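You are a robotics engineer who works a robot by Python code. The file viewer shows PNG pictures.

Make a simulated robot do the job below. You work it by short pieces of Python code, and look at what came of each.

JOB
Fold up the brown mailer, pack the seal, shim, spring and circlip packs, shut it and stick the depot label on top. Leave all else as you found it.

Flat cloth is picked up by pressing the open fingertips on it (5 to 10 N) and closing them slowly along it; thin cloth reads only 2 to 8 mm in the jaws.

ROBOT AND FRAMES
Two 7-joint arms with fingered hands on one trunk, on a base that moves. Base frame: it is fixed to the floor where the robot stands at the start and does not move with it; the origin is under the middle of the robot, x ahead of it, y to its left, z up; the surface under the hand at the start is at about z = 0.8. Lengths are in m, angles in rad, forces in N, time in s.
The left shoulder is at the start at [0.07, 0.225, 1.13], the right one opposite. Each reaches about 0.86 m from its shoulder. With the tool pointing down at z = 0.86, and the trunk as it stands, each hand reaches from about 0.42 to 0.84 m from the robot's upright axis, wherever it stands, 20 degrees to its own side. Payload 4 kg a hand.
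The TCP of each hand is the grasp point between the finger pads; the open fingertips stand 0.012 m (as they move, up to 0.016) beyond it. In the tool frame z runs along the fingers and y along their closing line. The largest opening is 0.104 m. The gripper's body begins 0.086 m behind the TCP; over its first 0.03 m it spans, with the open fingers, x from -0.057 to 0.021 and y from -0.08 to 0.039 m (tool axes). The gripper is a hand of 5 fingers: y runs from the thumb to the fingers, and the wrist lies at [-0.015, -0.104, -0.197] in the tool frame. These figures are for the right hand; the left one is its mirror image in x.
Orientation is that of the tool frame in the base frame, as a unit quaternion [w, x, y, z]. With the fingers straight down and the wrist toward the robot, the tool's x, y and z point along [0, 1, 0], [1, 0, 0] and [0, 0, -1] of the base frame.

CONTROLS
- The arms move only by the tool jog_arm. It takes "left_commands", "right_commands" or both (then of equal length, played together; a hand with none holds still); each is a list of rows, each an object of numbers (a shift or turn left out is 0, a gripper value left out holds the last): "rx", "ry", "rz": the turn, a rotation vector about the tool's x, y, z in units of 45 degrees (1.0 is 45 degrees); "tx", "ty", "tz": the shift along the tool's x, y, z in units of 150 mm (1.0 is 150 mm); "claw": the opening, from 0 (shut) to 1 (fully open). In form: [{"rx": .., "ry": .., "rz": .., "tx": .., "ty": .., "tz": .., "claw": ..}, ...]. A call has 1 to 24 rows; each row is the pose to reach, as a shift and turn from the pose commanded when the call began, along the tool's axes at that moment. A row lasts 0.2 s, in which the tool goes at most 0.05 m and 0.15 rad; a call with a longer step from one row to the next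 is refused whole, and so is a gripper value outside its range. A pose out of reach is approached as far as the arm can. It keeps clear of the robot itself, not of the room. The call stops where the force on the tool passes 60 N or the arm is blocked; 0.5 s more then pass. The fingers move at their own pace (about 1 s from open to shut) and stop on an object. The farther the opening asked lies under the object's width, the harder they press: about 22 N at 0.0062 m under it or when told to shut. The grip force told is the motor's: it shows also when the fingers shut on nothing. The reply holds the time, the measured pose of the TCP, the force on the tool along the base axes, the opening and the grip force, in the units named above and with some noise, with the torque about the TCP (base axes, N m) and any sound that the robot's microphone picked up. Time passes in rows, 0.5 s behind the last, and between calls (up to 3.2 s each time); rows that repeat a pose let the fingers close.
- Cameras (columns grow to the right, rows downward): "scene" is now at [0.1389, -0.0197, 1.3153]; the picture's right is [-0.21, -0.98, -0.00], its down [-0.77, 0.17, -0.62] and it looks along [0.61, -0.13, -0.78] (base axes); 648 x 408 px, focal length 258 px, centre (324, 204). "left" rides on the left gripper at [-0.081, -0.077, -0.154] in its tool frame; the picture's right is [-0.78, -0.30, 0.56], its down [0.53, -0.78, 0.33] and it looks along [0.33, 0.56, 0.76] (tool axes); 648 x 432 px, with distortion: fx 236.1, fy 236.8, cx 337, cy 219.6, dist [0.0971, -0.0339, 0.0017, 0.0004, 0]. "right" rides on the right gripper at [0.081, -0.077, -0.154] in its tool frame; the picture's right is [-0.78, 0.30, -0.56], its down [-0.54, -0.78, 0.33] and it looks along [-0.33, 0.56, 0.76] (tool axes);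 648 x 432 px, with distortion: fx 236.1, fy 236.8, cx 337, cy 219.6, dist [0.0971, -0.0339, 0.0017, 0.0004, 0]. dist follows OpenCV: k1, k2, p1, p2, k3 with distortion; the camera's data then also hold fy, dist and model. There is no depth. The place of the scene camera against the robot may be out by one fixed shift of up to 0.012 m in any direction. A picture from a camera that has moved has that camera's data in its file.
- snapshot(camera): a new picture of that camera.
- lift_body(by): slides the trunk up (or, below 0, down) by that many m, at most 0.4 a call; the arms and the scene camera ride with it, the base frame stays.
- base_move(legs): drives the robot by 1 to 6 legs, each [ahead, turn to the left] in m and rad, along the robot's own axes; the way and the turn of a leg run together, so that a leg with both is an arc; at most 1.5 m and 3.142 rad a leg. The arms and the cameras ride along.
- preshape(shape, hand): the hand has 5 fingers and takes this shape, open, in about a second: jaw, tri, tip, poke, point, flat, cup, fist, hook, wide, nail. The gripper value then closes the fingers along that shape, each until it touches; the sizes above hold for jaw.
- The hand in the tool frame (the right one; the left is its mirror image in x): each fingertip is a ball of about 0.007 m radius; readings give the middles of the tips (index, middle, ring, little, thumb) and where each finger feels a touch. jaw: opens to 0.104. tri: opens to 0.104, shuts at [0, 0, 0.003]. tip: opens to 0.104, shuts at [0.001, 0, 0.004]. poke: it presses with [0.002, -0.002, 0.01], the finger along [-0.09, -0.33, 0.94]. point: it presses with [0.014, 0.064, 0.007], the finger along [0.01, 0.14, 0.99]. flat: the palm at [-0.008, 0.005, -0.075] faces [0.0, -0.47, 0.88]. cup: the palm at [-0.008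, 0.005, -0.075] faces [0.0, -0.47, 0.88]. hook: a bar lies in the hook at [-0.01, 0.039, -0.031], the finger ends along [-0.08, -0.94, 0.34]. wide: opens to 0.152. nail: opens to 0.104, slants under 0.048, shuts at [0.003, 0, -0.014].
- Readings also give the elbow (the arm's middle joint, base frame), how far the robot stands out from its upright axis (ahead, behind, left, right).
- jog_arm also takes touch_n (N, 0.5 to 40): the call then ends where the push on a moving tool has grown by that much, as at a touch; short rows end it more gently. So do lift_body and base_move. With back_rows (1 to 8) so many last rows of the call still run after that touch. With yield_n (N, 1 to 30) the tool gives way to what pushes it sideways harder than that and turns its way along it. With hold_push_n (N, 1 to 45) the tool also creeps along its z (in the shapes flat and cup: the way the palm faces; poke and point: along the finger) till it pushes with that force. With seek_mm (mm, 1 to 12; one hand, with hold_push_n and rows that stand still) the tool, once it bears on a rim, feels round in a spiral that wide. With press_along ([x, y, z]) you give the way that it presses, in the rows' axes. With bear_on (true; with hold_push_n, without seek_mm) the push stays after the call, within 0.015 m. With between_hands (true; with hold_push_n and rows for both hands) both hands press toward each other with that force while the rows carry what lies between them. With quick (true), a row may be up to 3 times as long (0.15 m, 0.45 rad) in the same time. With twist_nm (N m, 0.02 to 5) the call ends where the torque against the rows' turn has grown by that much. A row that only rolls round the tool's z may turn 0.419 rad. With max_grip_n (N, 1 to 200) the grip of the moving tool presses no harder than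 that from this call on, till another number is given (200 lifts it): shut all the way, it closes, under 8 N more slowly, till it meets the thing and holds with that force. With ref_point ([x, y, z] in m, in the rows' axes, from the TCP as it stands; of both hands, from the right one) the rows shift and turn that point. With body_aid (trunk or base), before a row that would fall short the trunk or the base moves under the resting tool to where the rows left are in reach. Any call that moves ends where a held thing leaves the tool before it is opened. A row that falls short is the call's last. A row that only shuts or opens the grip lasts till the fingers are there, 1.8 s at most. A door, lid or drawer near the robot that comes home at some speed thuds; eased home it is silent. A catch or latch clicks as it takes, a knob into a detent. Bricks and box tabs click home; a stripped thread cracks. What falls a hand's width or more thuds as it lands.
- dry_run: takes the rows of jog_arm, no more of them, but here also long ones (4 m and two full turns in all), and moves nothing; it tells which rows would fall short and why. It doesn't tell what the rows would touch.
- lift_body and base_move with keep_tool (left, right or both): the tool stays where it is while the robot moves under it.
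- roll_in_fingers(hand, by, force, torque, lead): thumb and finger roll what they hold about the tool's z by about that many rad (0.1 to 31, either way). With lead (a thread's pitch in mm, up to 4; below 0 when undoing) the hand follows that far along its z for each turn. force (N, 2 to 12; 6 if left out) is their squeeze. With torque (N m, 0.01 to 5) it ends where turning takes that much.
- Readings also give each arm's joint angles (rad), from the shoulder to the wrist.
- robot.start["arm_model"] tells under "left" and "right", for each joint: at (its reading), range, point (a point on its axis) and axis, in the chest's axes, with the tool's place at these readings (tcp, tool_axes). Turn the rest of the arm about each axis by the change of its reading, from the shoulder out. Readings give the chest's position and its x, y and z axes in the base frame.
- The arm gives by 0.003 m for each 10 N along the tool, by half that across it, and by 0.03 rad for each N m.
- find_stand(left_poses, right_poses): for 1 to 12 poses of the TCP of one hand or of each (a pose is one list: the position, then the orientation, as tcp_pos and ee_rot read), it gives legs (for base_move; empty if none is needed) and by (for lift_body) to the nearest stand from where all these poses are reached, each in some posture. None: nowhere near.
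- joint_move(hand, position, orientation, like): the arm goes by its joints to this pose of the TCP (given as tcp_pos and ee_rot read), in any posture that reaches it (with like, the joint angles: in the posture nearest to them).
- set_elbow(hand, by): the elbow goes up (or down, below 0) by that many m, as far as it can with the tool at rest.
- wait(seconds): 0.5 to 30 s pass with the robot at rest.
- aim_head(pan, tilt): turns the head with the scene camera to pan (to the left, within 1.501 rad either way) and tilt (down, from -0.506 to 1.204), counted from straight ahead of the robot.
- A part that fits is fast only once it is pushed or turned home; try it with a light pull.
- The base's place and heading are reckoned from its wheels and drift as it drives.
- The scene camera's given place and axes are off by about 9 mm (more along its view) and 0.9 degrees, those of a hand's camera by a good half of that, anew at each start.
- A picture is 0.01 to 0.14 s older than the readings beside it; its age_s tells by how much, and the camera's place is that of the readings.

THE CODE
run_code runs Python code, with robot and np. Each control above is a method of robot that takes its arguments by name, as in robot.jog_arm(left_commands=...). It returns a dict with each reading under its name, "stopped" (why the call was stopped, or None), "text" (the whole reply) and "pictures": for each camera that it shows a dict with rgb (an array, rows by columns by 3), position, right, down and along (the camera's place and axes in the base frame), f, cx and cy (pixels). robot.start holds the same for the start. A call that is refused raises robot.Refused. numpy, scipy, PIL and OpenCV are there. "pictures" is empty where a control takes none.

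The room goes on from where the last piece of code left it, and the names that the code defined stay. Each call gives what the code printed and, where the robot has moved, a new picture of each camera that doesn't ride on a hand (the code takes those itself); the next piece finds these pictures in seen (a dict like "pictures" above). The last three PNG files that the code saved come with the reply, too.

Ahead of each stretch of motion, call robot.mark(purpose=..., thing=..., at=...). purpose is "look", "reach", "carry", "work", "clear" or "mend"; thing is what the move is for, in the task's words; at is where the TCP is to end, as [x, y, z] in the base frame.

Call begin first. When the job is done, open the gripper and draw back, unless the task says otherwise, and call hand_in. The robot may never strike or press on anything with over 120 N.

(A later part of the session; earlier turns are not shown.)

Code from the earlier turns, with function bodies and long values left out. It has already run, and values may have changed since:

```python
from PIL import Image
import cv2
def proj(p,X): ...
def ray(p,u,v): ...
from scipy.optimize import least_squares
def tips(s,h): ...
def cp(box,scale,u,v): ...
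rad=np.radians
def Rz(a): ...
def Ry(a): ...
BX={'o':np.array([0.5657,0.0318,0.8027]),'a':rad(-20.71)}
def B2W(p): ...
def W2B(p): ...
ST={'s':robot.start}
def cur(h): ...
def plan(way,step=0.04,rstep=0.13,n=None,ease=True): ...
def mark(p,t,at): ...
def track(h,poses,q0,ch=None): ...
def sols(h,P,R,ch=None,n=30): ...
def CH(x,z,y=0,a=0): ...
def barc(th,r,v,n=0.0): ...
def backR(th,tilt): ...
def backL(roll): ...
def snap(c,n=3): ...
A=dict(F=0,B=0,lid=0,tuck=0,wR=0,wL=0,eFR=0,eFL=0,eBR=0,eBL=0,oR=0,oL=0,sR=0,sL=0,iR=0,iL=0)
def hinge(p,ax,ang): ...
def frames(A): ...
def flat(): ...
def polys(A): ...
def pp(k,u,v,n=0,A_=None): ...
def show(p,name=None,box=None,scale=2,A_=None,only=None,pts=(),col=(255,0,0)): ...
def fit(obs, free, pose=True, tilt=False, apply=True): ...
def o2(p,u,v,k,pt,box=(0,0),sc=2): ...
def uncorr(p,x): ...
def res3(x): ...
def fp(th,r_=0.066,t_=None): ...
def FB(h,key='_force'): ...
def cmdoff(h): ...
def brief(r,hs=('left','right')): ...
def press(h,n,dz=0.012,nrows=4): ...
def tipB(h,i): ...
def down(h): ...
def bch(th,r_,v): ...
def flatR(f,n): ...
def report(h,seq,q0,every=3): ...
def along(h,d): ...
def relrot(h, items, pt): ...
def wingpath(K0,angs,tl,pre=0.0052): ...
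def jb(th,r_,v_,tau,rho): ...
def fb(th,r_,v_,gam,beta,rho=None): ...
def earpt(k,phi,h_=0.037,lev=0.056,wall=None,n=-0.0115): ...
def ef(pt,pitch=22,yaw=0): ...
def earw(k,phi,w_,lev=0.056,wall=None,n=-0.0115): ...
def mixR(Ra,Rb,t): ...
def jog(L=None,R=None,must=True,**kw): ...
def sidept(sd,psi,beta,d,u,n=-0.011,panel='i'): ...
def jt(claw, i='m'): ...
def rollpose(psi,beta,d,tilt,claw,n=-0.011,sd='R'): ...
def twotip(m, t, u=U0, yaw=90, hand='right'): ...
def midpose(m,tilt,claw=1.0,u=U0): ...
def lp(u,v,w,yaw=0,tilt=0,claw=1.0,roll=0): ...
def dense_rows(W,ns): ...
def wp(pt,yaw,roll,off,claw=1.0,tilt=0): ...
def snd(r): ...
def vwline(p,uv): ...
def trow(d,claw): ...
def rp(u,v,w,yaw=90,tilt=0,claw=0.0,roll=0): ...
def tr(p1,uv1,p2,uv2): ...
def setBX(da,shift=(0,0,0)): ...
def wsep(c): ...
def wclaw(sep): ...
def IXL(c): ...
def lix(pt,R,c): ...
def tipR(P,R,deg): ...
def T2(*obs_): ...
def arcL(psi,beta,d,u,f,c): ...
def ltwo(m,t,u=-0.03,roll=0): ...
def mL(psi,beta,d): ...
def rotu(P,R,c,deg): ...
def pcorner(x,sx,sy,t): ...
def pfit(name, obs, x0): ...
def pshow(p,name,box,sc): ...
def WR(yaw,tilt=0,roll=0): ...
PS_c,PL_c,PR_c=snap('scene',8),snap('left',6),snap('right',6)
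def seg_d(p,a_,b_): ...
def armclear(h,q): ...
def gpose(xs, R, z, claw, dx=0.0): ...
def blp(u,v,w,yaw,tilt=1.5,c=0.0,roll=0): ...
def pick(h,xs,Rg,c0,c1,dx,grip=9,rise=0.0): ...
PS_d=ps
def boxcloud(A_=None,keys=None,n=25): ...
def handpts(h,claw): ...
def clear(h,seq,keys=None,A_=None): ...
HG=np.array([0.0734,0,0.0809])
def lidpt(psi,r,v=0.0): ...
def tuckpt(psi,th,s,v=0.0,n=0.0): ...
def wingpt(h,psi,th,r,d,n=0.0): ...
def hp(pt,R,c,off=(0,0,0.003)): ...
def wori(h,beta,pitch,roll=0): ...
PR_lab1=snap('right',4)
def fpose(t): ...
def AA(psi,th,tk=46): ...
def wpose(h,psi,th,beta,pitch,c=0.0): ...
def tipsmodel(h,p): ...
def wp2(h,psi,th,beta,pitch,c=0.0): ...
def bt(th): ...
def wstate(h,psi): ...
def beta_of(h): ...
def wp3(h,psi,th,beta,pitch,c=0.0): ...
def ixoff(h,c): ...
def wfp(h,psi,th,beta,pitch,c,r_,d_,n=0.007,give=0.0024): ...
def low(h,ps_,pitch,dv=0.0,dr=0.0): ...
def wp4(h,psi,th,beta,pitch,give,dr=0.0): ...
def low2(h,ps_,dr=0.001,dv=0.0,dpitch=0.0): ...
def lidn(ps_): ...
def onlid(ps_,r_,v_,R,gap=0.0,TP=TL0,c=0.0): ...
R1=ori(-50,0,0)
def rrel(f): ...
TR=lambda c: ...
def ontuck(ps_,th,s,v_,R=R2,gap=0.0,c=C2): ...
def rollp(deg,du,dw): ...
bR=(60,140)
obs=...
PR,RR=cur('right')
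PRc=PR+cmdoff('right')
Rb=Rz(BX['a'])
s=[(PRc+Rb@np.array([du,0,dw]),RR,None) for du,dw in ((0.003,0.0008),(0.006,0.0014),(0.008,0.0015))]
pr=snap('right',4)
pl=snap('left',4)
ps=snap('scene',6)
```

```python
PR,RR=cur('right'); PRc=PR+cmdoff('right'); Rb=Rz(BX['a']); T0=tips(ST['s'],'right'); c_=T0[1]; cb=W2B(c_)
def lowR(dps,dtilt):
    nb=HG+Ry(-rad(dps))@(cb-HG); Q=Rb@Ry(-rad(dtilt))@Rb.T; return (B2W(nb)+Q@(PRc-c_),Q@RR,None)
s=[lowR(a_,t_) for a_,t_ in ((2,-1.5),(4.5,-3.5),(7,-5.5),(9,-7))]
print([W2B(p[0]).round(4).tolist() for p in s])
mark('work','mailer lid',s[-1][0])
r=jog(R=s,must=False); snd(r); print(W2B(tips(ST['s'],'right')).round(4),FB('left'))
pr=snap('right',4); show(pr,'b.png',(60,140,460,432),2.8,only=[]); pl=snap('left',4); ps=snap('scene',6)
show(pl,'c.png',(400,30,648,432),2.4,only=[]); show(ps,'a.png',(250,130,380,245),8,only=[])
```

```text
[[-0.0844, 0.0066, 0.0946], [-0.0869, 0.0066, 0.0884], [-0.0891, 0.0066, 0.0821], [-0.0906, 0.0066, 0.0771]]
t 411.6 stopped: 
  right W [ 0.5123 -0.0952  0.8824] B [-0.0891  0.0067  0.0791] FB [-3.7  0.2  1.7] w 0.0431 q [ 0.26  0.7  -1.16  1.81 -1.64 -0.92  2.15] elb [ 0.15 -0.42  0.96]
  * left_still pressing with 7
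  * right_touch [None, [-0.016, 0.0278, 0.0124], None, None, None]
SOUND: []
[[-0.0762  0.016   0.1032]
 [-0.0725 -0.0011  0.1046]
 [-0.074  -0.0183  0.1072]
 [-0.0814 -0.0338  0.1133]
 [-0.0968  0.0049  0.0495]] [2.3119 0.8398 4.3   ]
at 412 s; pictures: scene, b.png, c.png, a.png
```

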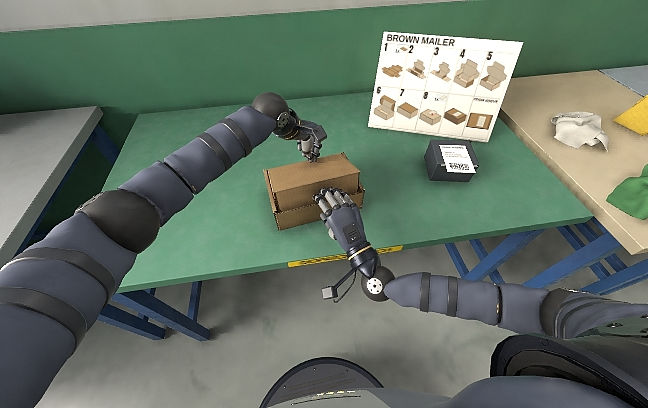

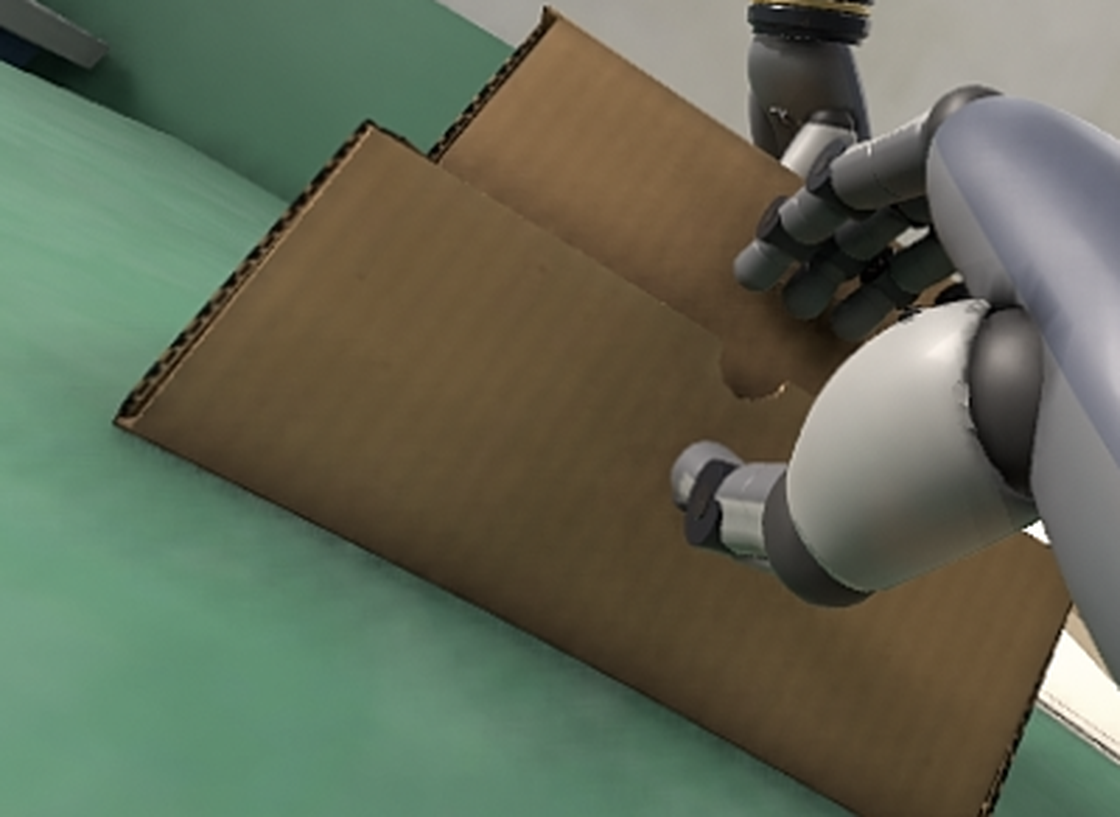

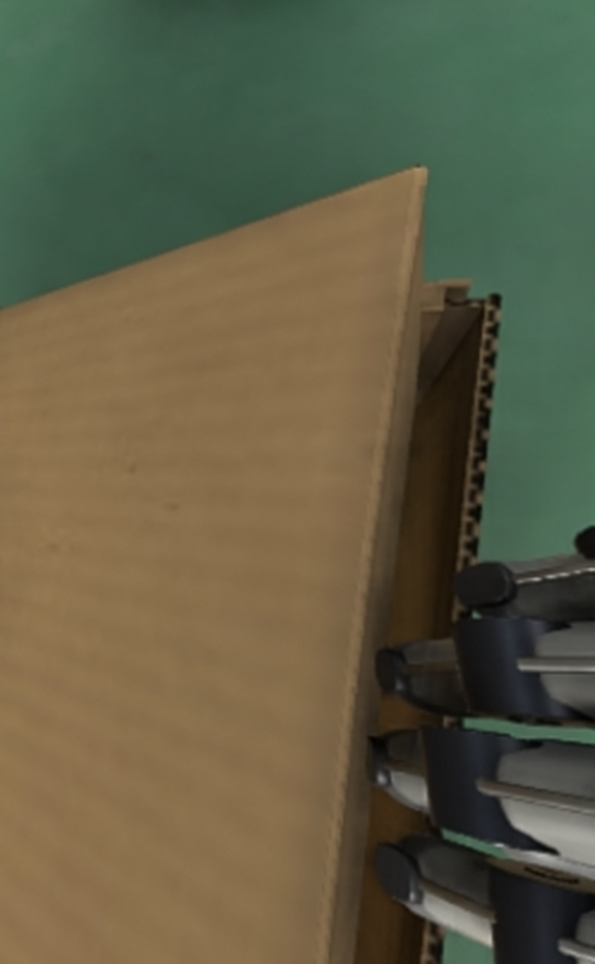

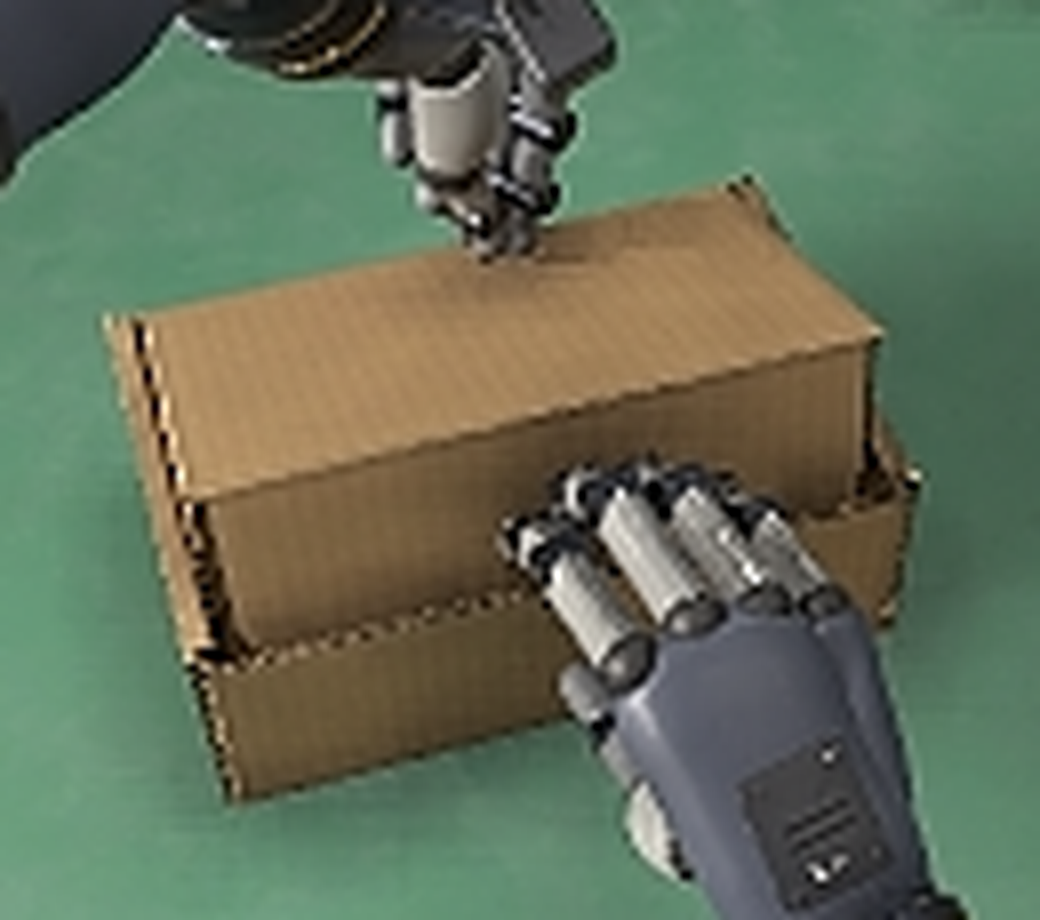

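```python
bR=(60,140)
obs=[o2(pr,372,127,'F',(-0.159,0.1155,-0.0015),bR,2.8),o2(pr,130,426,'F',(-0.078,0.1155,-0.0015),bR,2.8),o2(pr,558,18,'tuck',(0.309,0.101,-0.002),bR,2.8),
     o2(ps,880,331,'lid',(0.309,-0.106,-0.0015),(250,130),8),o2(ps,187,497,'lid',(0.309,0.106,-0.0015),(250,130),8),o2(ps,237,802,'base',(-0.078,0.1155),(250,130),8),o2(ps,915,485,'F',(-0.159,-0.1155),(250,130),8),o2(ps,203,668,'F',(-0.159,0.1155),(250,130),8)]
A['tuck']=112; x=fit(obs,['lid']); psi=A['B']+A['lid']-90; print(psi,BX,np.degrees(BX['a']))
g0=((W2B(tips(ST['s'],'left'))-HG)@lidn(psi)); print(g0, W2B(tips(ST['s'],'left'))[0])
ex=g0[0]-0.0075; print('extra',ex)
sL1=[onlid(psi,r_,v_,R1,g+max(ex,0)) for r_,v_,g in ((0.026,-0.02,0.004),(0.055,-0.01,0.007),(0.09,0.0,0.005),(0.112,0.005,0.002))]
sL1=[(p[0],p[1],None) for p in sL1]
print([W2B(p[0]).round(4).tolist() for p in sL1],W2B(cur('left')[0]))
```

```text
shift [ 0.0042 -0.0005 -0.    ] yaw,pitch,roll [-1.2 -0.  -0. ] {'lid': np.float64(64.8)} res [-0.1 -1.   0.8 -3.5  0.3 -0.2 -0.2  0.1  1.1  0.8  0.7  0.2 -0.8  0.2  0.5  0.8]
68.01522221901007 {'o': array([ 0.6058, -0.0921,  0.8033]), 'a': np.float64(0.09487902788702268)} 5.436167862230441
[0.009  0.0148 0.022  0.0386 0.0115] [ 0.0491 -0.0228  0.1004]
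extra 0.0015076430092571588
[[0.0597, -0.0261, 0.1066], [0.0339, -0.0161, 0.1203], [0.0007, -0.0061, 0.1315], [-0.0208, -0.0011, 0.137]] [ 0.0516 -0.0148  0.1048]
at 412 s; pictures: none, as the robot has not moved
```

```python
PL,RL=cur('left'); PR,RR=cur('right'); Rb=Rz(BX['a'])
sL=[(PL+Rb@np.array([-0.003,0,0.006]),RL,None)]+sL1[1:]
dn=[onlid(p_,0.112,0.005,R1,0.0015) for p_ in (70,73,77,81,85)]
sL+=[(p[0],p[1],None) for p in dn]
sR=[(PR+cmdoff('right'),RR,None)]*4+[(PR+Rb@np.array([du,0,dw]),RR,None) for du,dw in ((-0.006,0.0),(-0.018,0.002),(-0.032,0.006),(-0.04,0.01),(-0.04,0.01))]
d=jog(L=sL,R=sR,dry=True); assert 'every row' in d['text']
mark('work','mailer lid',onlid(90,0.112,0.005,R1)[0])
r=jog(L=sL,R=sR,must=False,comp=True); snd(r)
pr=snap('right',4); show(pr,'b.png',(60,140,460,432),2.8,only=[]); pl=snap('left',4); ps=snap('scene',6)
show(pl,'c.png',None,1.6,only=[]); show(ps,'a.png',(250,130,380,245),8,only=[])
```

```text
9 rows: every row is in reach
t 413.9 stopped: 
  left W [ 0.5669 -0.0815  0.9094] B [-0.0377  0.0142  0.1061] FB [0.7 1.2 2.2] w 0.0 q [ 1.08  0.23 -1.25  1.52  0.81 -1.14  0.45] elb [0.37 0.28 1.07]
  right W [ 0.4718 -0.0986  0.8925] B [-0.134   0.0062  0.0892] FB [-0.9  0.1  0.2] w 0.0423 q [ 0.19  0.76 -1.19  1.93 -1.64 -0.97  2.08] elb [ 0.13 -0.44  0.97]
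SOUND: []
at 414 s; pictures: scene, b.png, c.png, a.png
```

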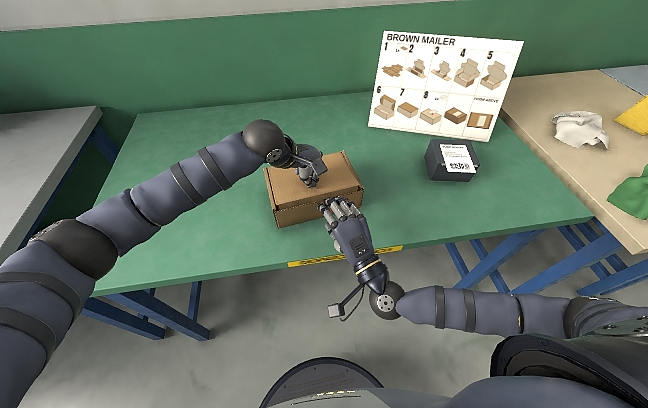

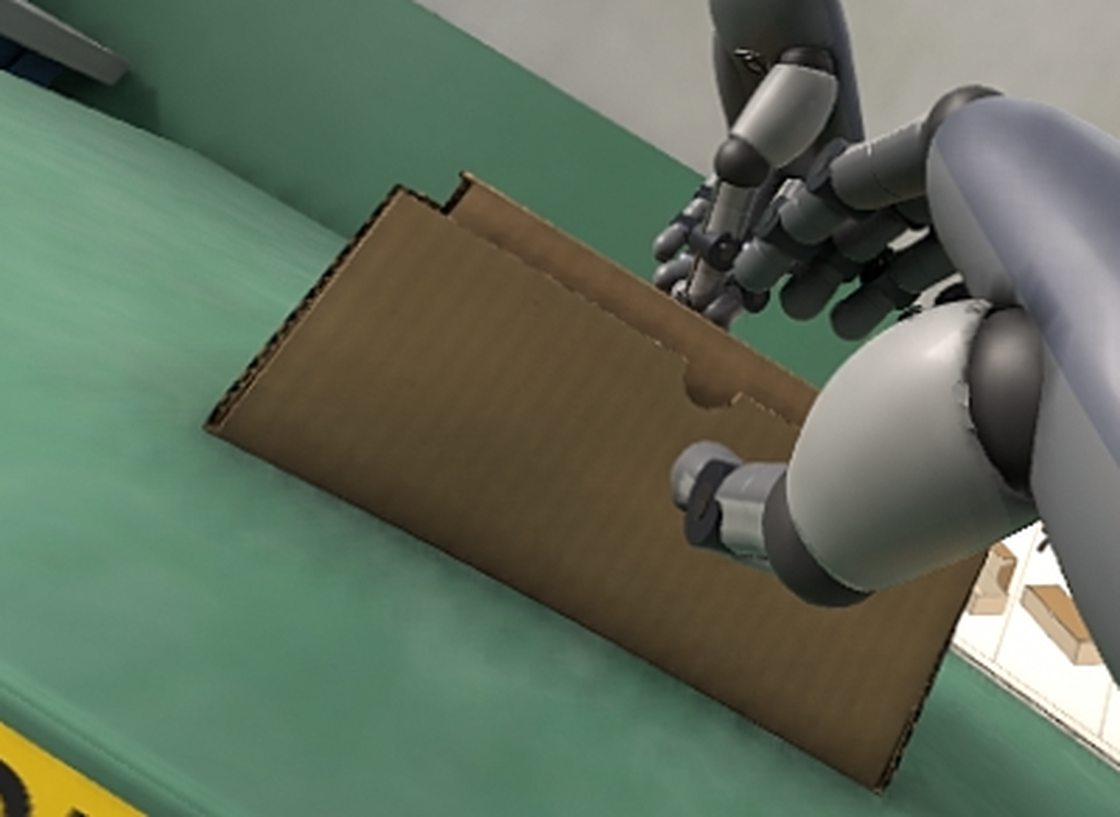

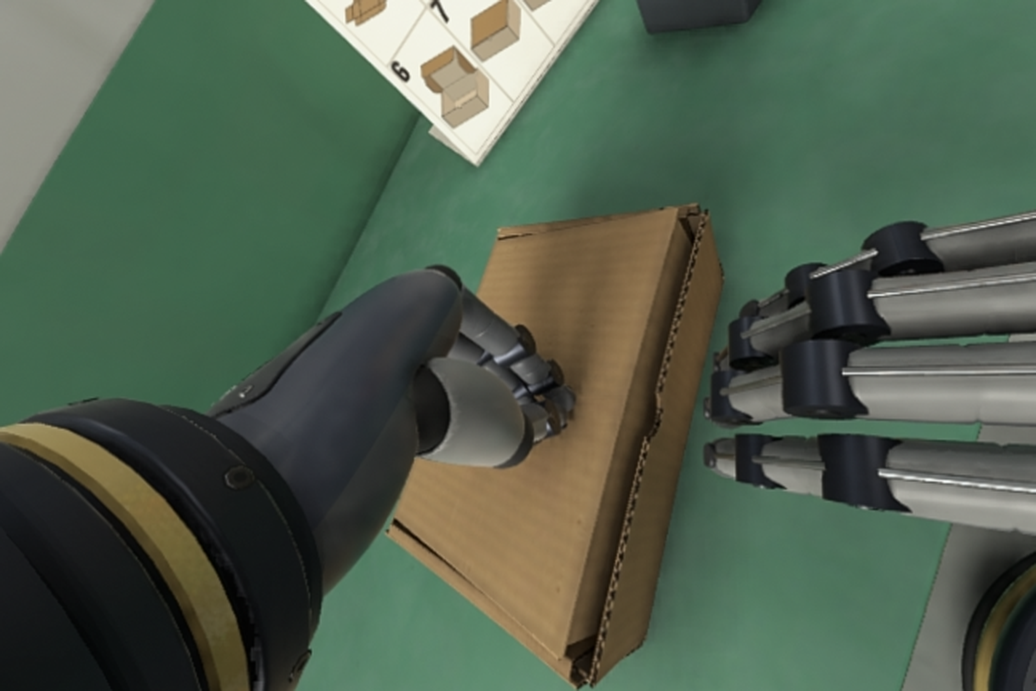

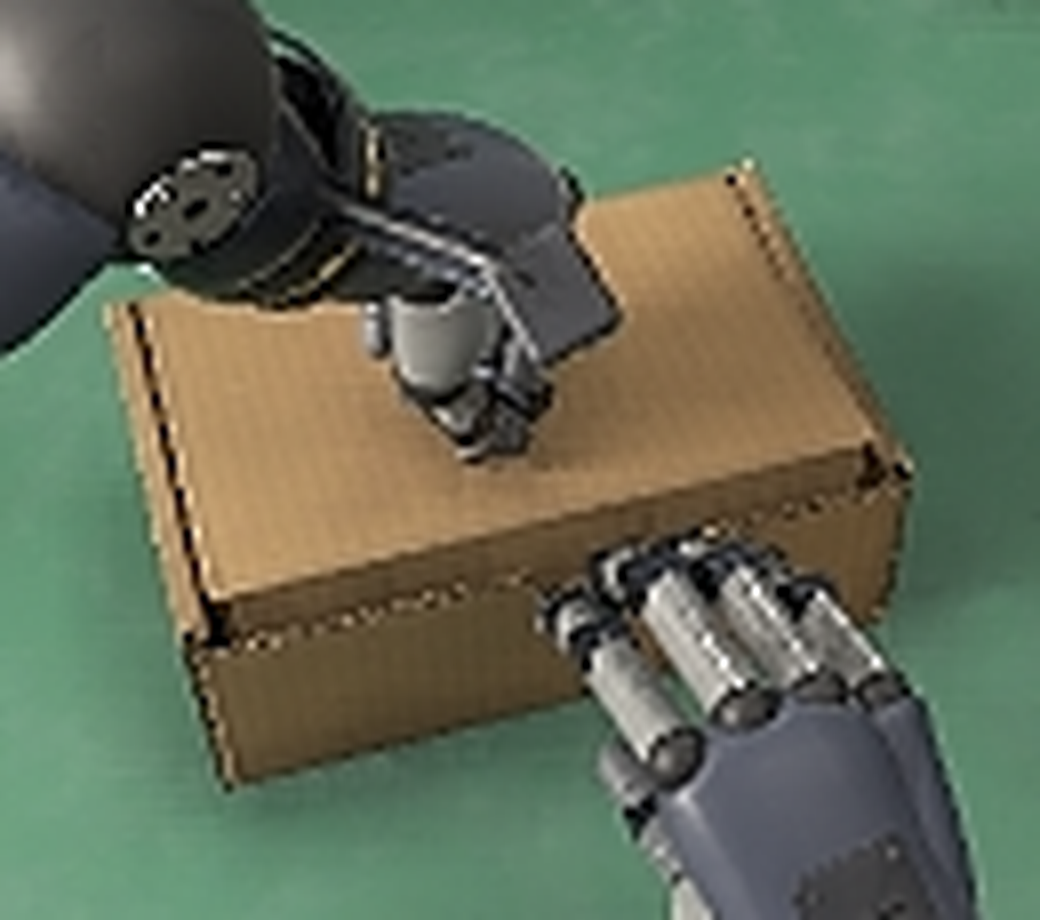

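```python
PL,RL=cur('left')
s=[(PL+[0,0,-d_],RL,None) for d_ in (0.005,0.010,0.014,0.018,0.022,0.026)]
r=jog(L=s,touch_n=8,must=False); snd(r); print(W2B(tips(ST['s'],'left')).round(4))
pr=snap('right',4); show(pr,'b.png',(60,140,460,432),2.8,only=[]); pl=snap('left',4); ps=snap('scene',6)
show(pl,'c.png',None,1.6,only=[]); show(ps,'a.png',(250,130,380,245),8,only=[])
```

```text
t 415.6 stopped: stopped in row 6 (left hand): the force on the tool changed by as much as was asked; the c
  left W [ 0.5677 -0.0822  0.8938] B [-0.0369  0.0134  0.0905] FB [0.2 0.3 2.8] w 0.0 q [ 1.05  0.22 -1.26  1.49  0.79 -1.1   0.44] elb [0.37 0.28 1.06]
SOUND: []
[[-0.0394  0.0055  0.0859]
 [-0.0267  0.0192  0.0873]
 [-0.0136  0.0274  0.0898]
 [-0.0005  0.0363  0.1025]
 [-0.0375  0.0157  0.0886]]
at 416 s; pictures: scene, b.png, c.png, a.png
```

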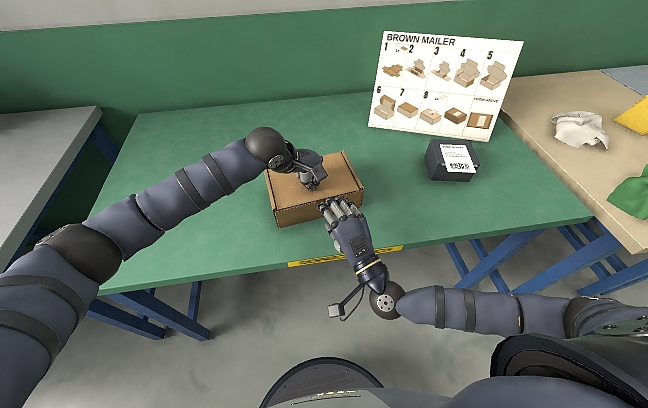

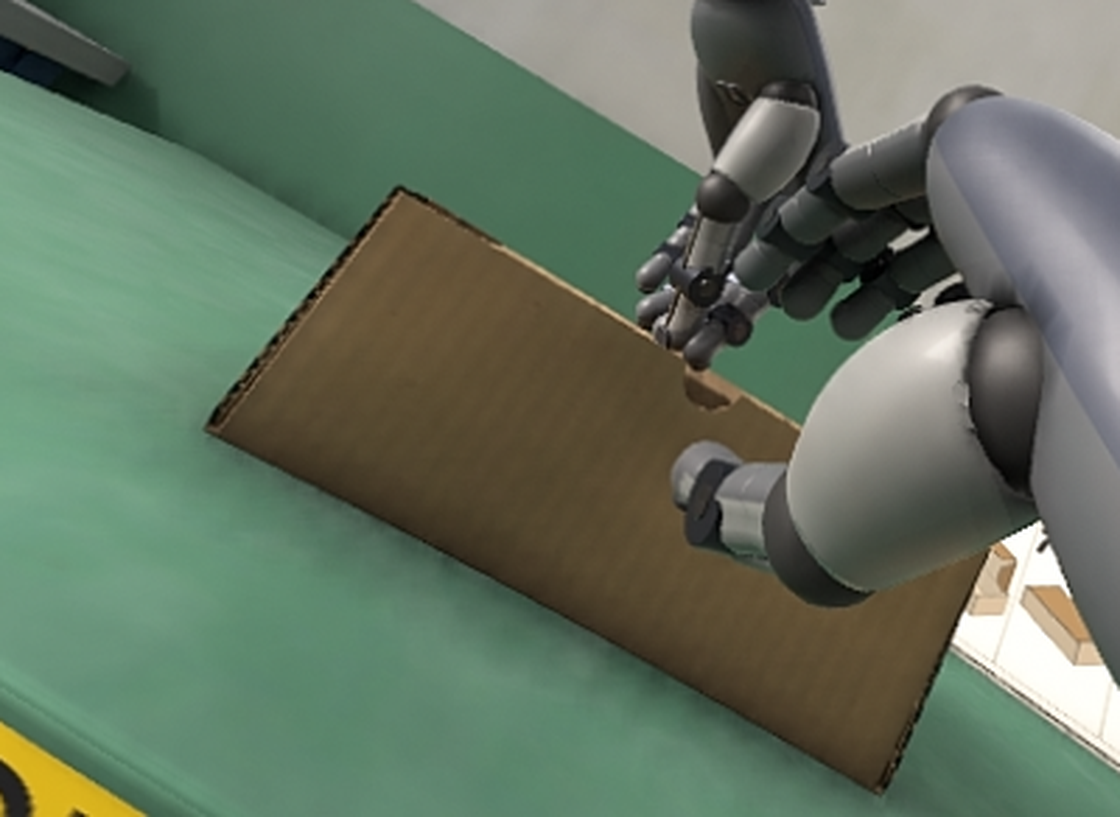

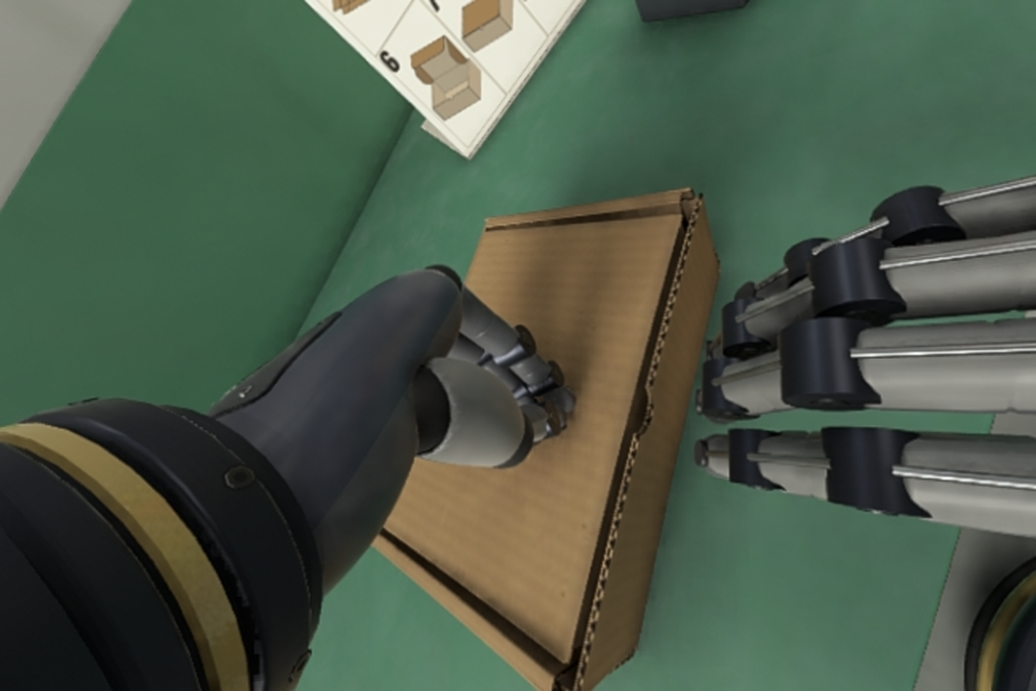

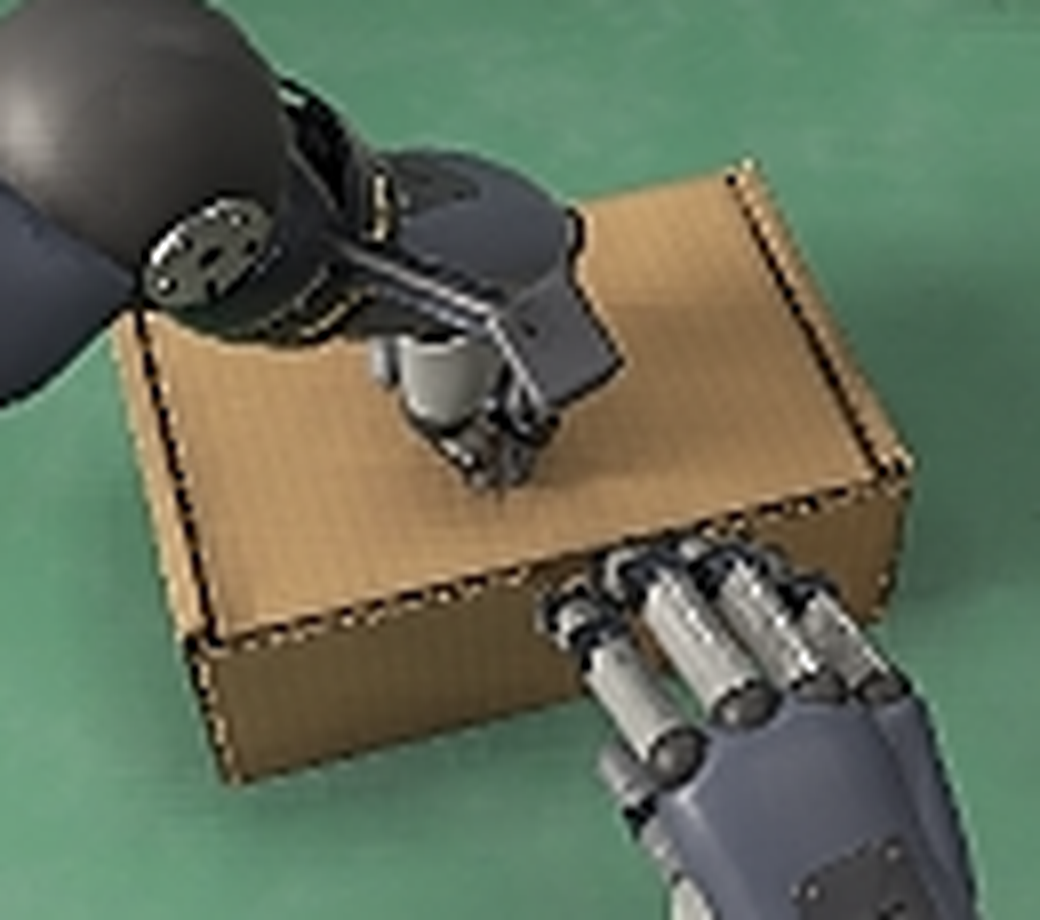

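```python
PS_e=snap('scene',10)
show(PS_e,'a.png',(410,125,495,195),12,only=[]); show(PR_lab1,'b.png',(480,110,648,270),6,only=[])
for n_ in ('PS_c','PS_d'): print(n_,globals()[n_]['position'])
print(PR_lab1['position'],PS_e['position'])
Image.fromarray(np.hstack([show(PS_c,None,None,0.9,only=[]),show(PS_d,None,None,0.9,only=[])])).save('c.png')
```

```text
PS_c [ 0.458  -0.0257  1.3946]
PS_d [ 0.4589 -0.0256  1.3938]
[ 0.4668 -0.2783  1.1461] [ 0.1345 -0.0233  1.3932]
at 416 s; pictures: a.png, b.png, c.png
```

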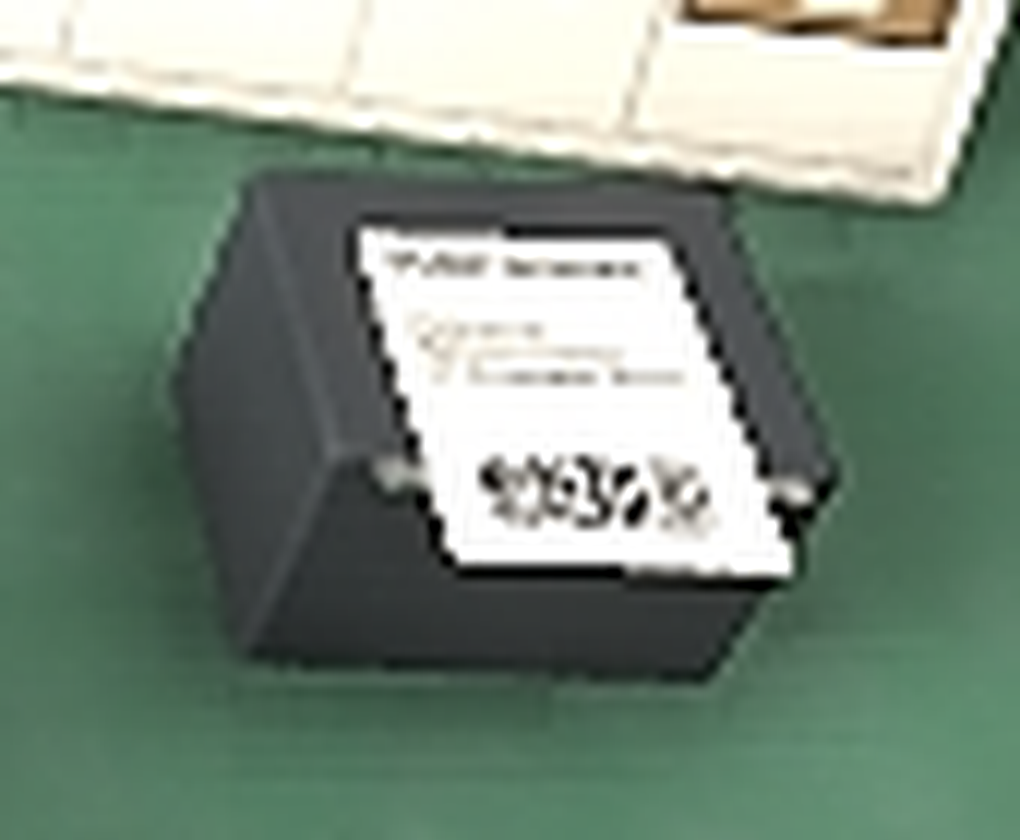

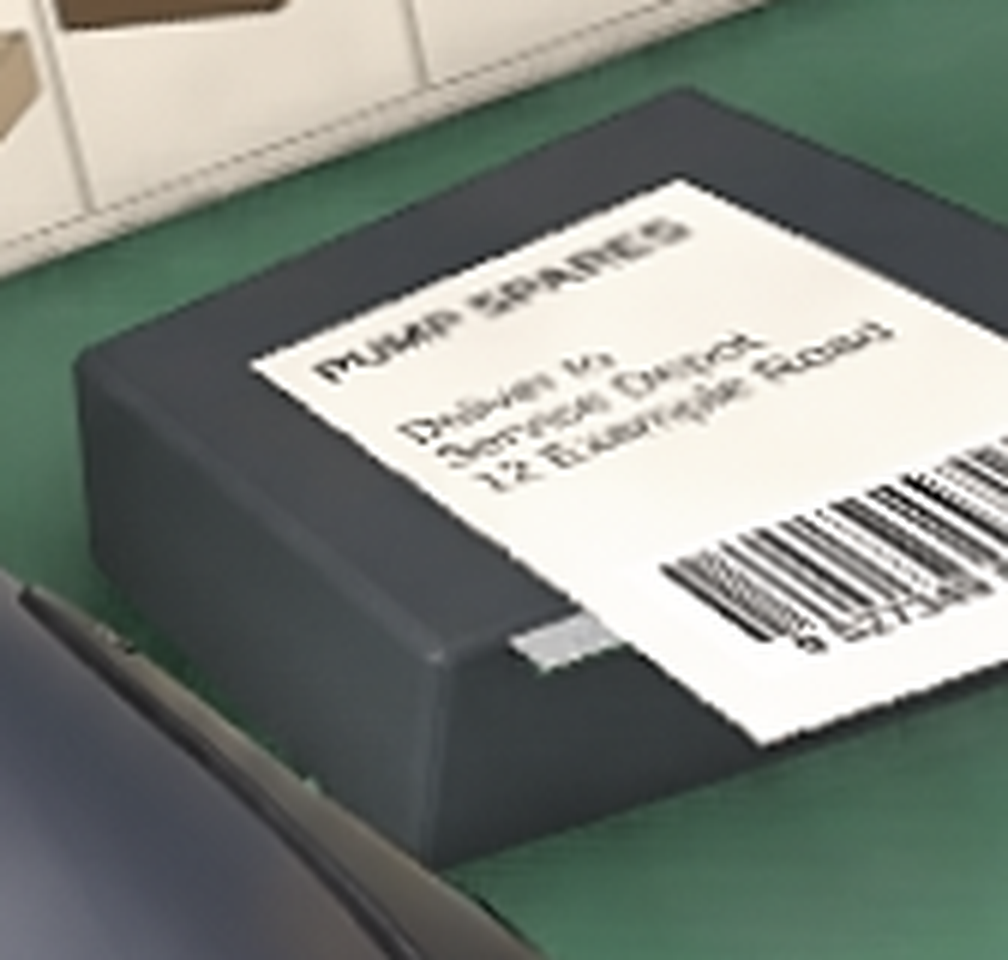

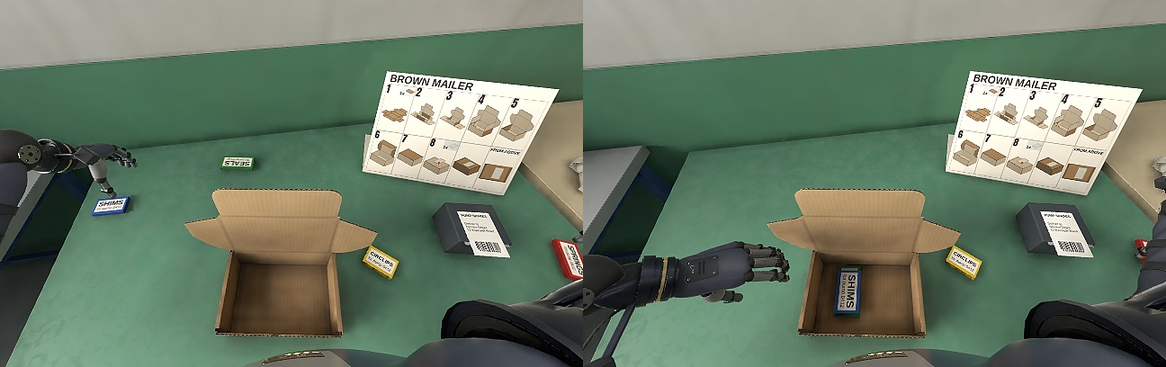

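```python
bs=(410,125); br=(480,110)
def lcorner(x,sx,sy): return np.r_[x[:2],x[5]]+Rz(x[2])@np.array([sx*x[3]/2,sy*x[4]/2,0])
LO=[(PS_e,358,230,bs,12,(1,1)),(PS_e,668,240,bs,12,(1,-1)),(PS_e,453,564,bs,12,(-1,1)),(PS_e,798,577,bs,12,(-1,-1)),
    (PR_lab1,250,363,br,6,(1,1)),(PR_lab1,682,178,br,6,(1,-1)),(PR_lab1,762,747,br,6,(-1,1))]
def lfit(LO,x0):
    f=least_squares(lambda x:np.concatenate([proj(p,lcorner(x,*k))-cp(b_,sc,u+.5,v+.5) for p,u,v,b_,sc,k in LO]),x0,x_scale=[.001,.001,.01,.001,.001,.001]); print(f.x.round(4),np.degrees(f.x[2]).round(1),f.fun.round(1)); return f.x
LB=lfit(LO,np.array([0.61,-0.54,-0.3,0.1,0.07,0.88]))
for k in ((1,1),(1,-1),(-1,1),(-1,-1)): print(k,lcorner(LB,*k).round(4))
Rl=Rz(LB[2])
for nm,a_,b_ in (('near-left top',(335,455),(438,655)),('far-left top',(255,180),(78,360)),('far-right top',(735,190),(682,85)),('near-left bottom',(245,655),(432,870)),('strip',(385,480),(540,670))):
    X=T2((PS_e,a_[0],a_[1],bs,12),(PR_lab1,b_[0],b_[1],br,6)); X=np.array(X[0] if isinstance(X,tuple) else X); print(nm,X.round(4),((X-np.r_[LB[:2],LB[5]])@Rl).round(4))
show(PR_lab1,'b.png',(390,0,648,130),4,only=[])
```

```text
[ 0.5989 -0.5227 -0.2995  0.1169  0.0773  0.8733] -17.2 [-0.2  0.3 -0.2  0.5  0.1 -0.2 -0.2  0.  -0.2 -0.3  0.1 -0.   0.1 -0. ]
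(1, 1) [ 0.6661 -0.503   0.8733]
(1, -1) [ 0.6433 -0.5769  0.8733]
(-1, 1) [ 0.5544 -0.4685  0.8733]
(-1, -1) [ 0.5316 -0.5424  0.8733]
near-left top [ 0.5928 -0.4584  0.8739] [-0.0248  0.0596  0.0006]
far-left top [ 0.6981 -0.4932  0.8672] [ 0.0862  0.0574 -0.0061]
far-right top [ 0.6726 -0.6208  0.8585] [ 0.0994 -0.072  -0.0148]
near-left bottom [ 0.5897 -0.4573  0.8075] [-0.0281  0.0598 -0.0659]
strip [ 0.5805 -0.4634  0.8759] [-0.0351  0.0513  0.0026]
at 416 s; pictures: b.png
```

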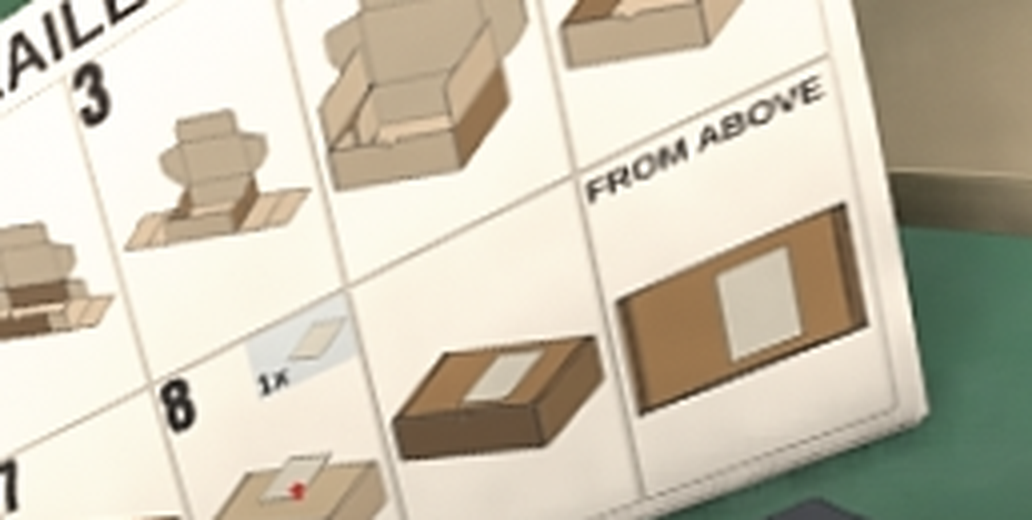

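```python
def und(p,pts,b_,sc):
    o=[]
    for u,v in pts:
        uv=cp(b_,sc,u+.5,v+.5); d=ray(p,*uv); d=np.array(d[1] if isinstance(d,tuple) else d); o.append([d@p['right']/(d@p['along']),d@p['down']/(d@p['along'])])
    return np.array(o,np.float32)
bx=und(PR_lab1,[(617,298),(846,203),(868,323),(641,415)],(390,0),4); lb=und(PR_lab1,[(716,273),(788,246),(803,333),(731,362)],(390,0),4)
Hm=cv2.getPerspectiveTransform(bx,np.array([[0.12,0.08],[-0.12,0.08],[-0.12,-0.08],[0.12,-0.08]],np.float32))
print(cv2.perspectiveTransform(lb[None],Hm)[0].round(3))
hd=np.degrees(LB[2]); Rl=Rz(LB[2]); Lc=np.r_[LB[:2],LB[5]]
def labp(x,z=0.0,tilt=70,c=0.3,y=0.003): R=WR(hd,tilt); return (Lc+Rl@np.array([x,y,z])-R@np.array([0,0,0.003]),R,c)
PR,RR=cur('right'); pre=labp(-0.085,0.002)
wayR=[(PR,RR,0.42),(np.array([0.455,-0.18,0.905]),mixR(RR,pre[1],0.2),0.38),(np.array([0.46,-0.36,0.90]),mixR(RR,pre[1],0.7),0.32),(np.array([0.485,-0.47,0.885]),pre[1],0.3),pre]
sR=plan(wayR,0.04,0.12); print(len(sR),clear('right',sR,A_=AA(90,90,90)))
T=report('right',sR+[labp(-0.047),labp(-0.15,0.02)],ST['s']['right_joint angles'],2)
print([round(float((p[0]+handpts('right',p[2])@p[1].T)[:,2].min()),3) for p in sR])
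```

```text
[[ 0.02   0.06 ]
 [-0.055  0.056]
 [-0.054 -0.06 ]
 [ 0.022 -0.059]]
12 [0.055 0.068 0.075 0.077 0.082 0.102 0.131 0.163 0.196 0.216 0.207 0.201]
0 [ 0.17  0.81 -1.18  1.96 -1.64 -1.    2.09] err 0.000 m 0.55 [ 0.12 -0.45  0.98] 0.39
2 [ 0.08  0.96 -1.12  2.02 -1.63 -1.11  2.16] err 0.000 m 0.49 [ 0.1  -0.48  1.02] 0.37
4 [ 0.02  1.07 -1.05  1.99 -1.59 -1.22  2.26] err 0.000 m 0.52 [ 0.08 -0.5   1.05] 0.38
6 [-0.03  1.16 -0.99  1.92 -1.53 -1.31  2.36] err 0.000 m 0.59 [ 0.08 -0.52  1.07] 0.4
8 [-0.06  1.2  -0.92  1.81 -1.46 -1.34  2.48] err 0.000 m 0.52 [ 0.07 -0.52  1.08] 0.43
10 [-0.01  1.15 -0.86  1.6  -1.43 -1.26  2.59] err 0.000 m 0.42 [ 0.08 -0.52  1.07] 0.47
12 [ 0.12  1.06 -0.83  1.41 -1.48 -1.11  2.65] err 0.000 m 0.35 [ 0.11 -0.5   1.05] 0.51
13 [-0.18  1.24 -0.8   1.75 -1.42 -1.38  2.55] err 0.000 m 0.45 [ 0.06 -0.53  1.1 ] 0.44
[0.839, 0.844, 0.845, 0.843, 0.841, 0.839, 0.836, 0.833, 0.828, 0.821, 0.812, 0.808]
at 416 s; pictures: none, as the robot has not moved
```

```python
PL,RL=cur('left'); Rb=Rz(BX['a'])
waitL=hp((0.04,0.06,0.15),R1,None,(0,0,0))
sL=plan([(PL,RL,0.0),(PL+[0,0,0.03],RL,0.0),(waitL[0],waitL[1],0.0)],0.025,0.1); sL=[(p[0],p[1],None) for p in sL]
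d=jog(L=sL,R=sR,dry=True); assert 'every row' in d['text']
mark('reach','depot label',labp(-0.047)[0])
r=jog(L=sL,R=sR,must=False); snd(r)
pr=snap('right',5); pl=snap('left',4); ps=snap('scene',6)
def lshow(p,box,sc,x=None):
    x=LB if x is None else x
    im=show(p,None,box,sc,only=[]).copy(); C4=[lcorner(x,*k) for k in ((1,1),(1,-1),(-1,-1),(-1,1))]
    X=np.vstack([np.linspace(C4[i],C4[(i+1)%4],10) for i in range(4)]); uv=(proj(p,X)+0.5-np.array(box[:2]))*sc-0.5
    cv2.polylines(im,[(uv*16).round().astype(np.int32)],True,(255,0,255),1,cv2.LINE_AA,4); return im
Image.fromarray(lshow(pr,(200,150,460,350),4)).save('b.png')
show(pl,'c.png',None,1.6,only=[]); show(ps,'a.png',(250,130,380,245),8,only=[])
```

```text
12 rows: every row is in reach
t 418.4 stopped: 
  left W [ 0.6371 -0.0281  0.9533] B [0.0373 0.0607 0.15  ] FB [-0.7 -0.2 -1. ] w 0.0 q [ 1.17  0.27 -1.14  1.33  1.   -1.13  0.19] elb [0.38 0.29 1.1 ]
  right W [ 0.5141 -0.4956  0.877 ] B [-0.1295 -0.393   0.0737] FB [-0.3 -0.5  0.6] w 0.0331 q [ 0.08  1.15 -0.92  1.54 -1.42 -1.24  2.62] elb [ 0.09 -0.52  1.07]
SOUND: []
at 418 s; pictures: scene, b.png, c.png, a.png
```

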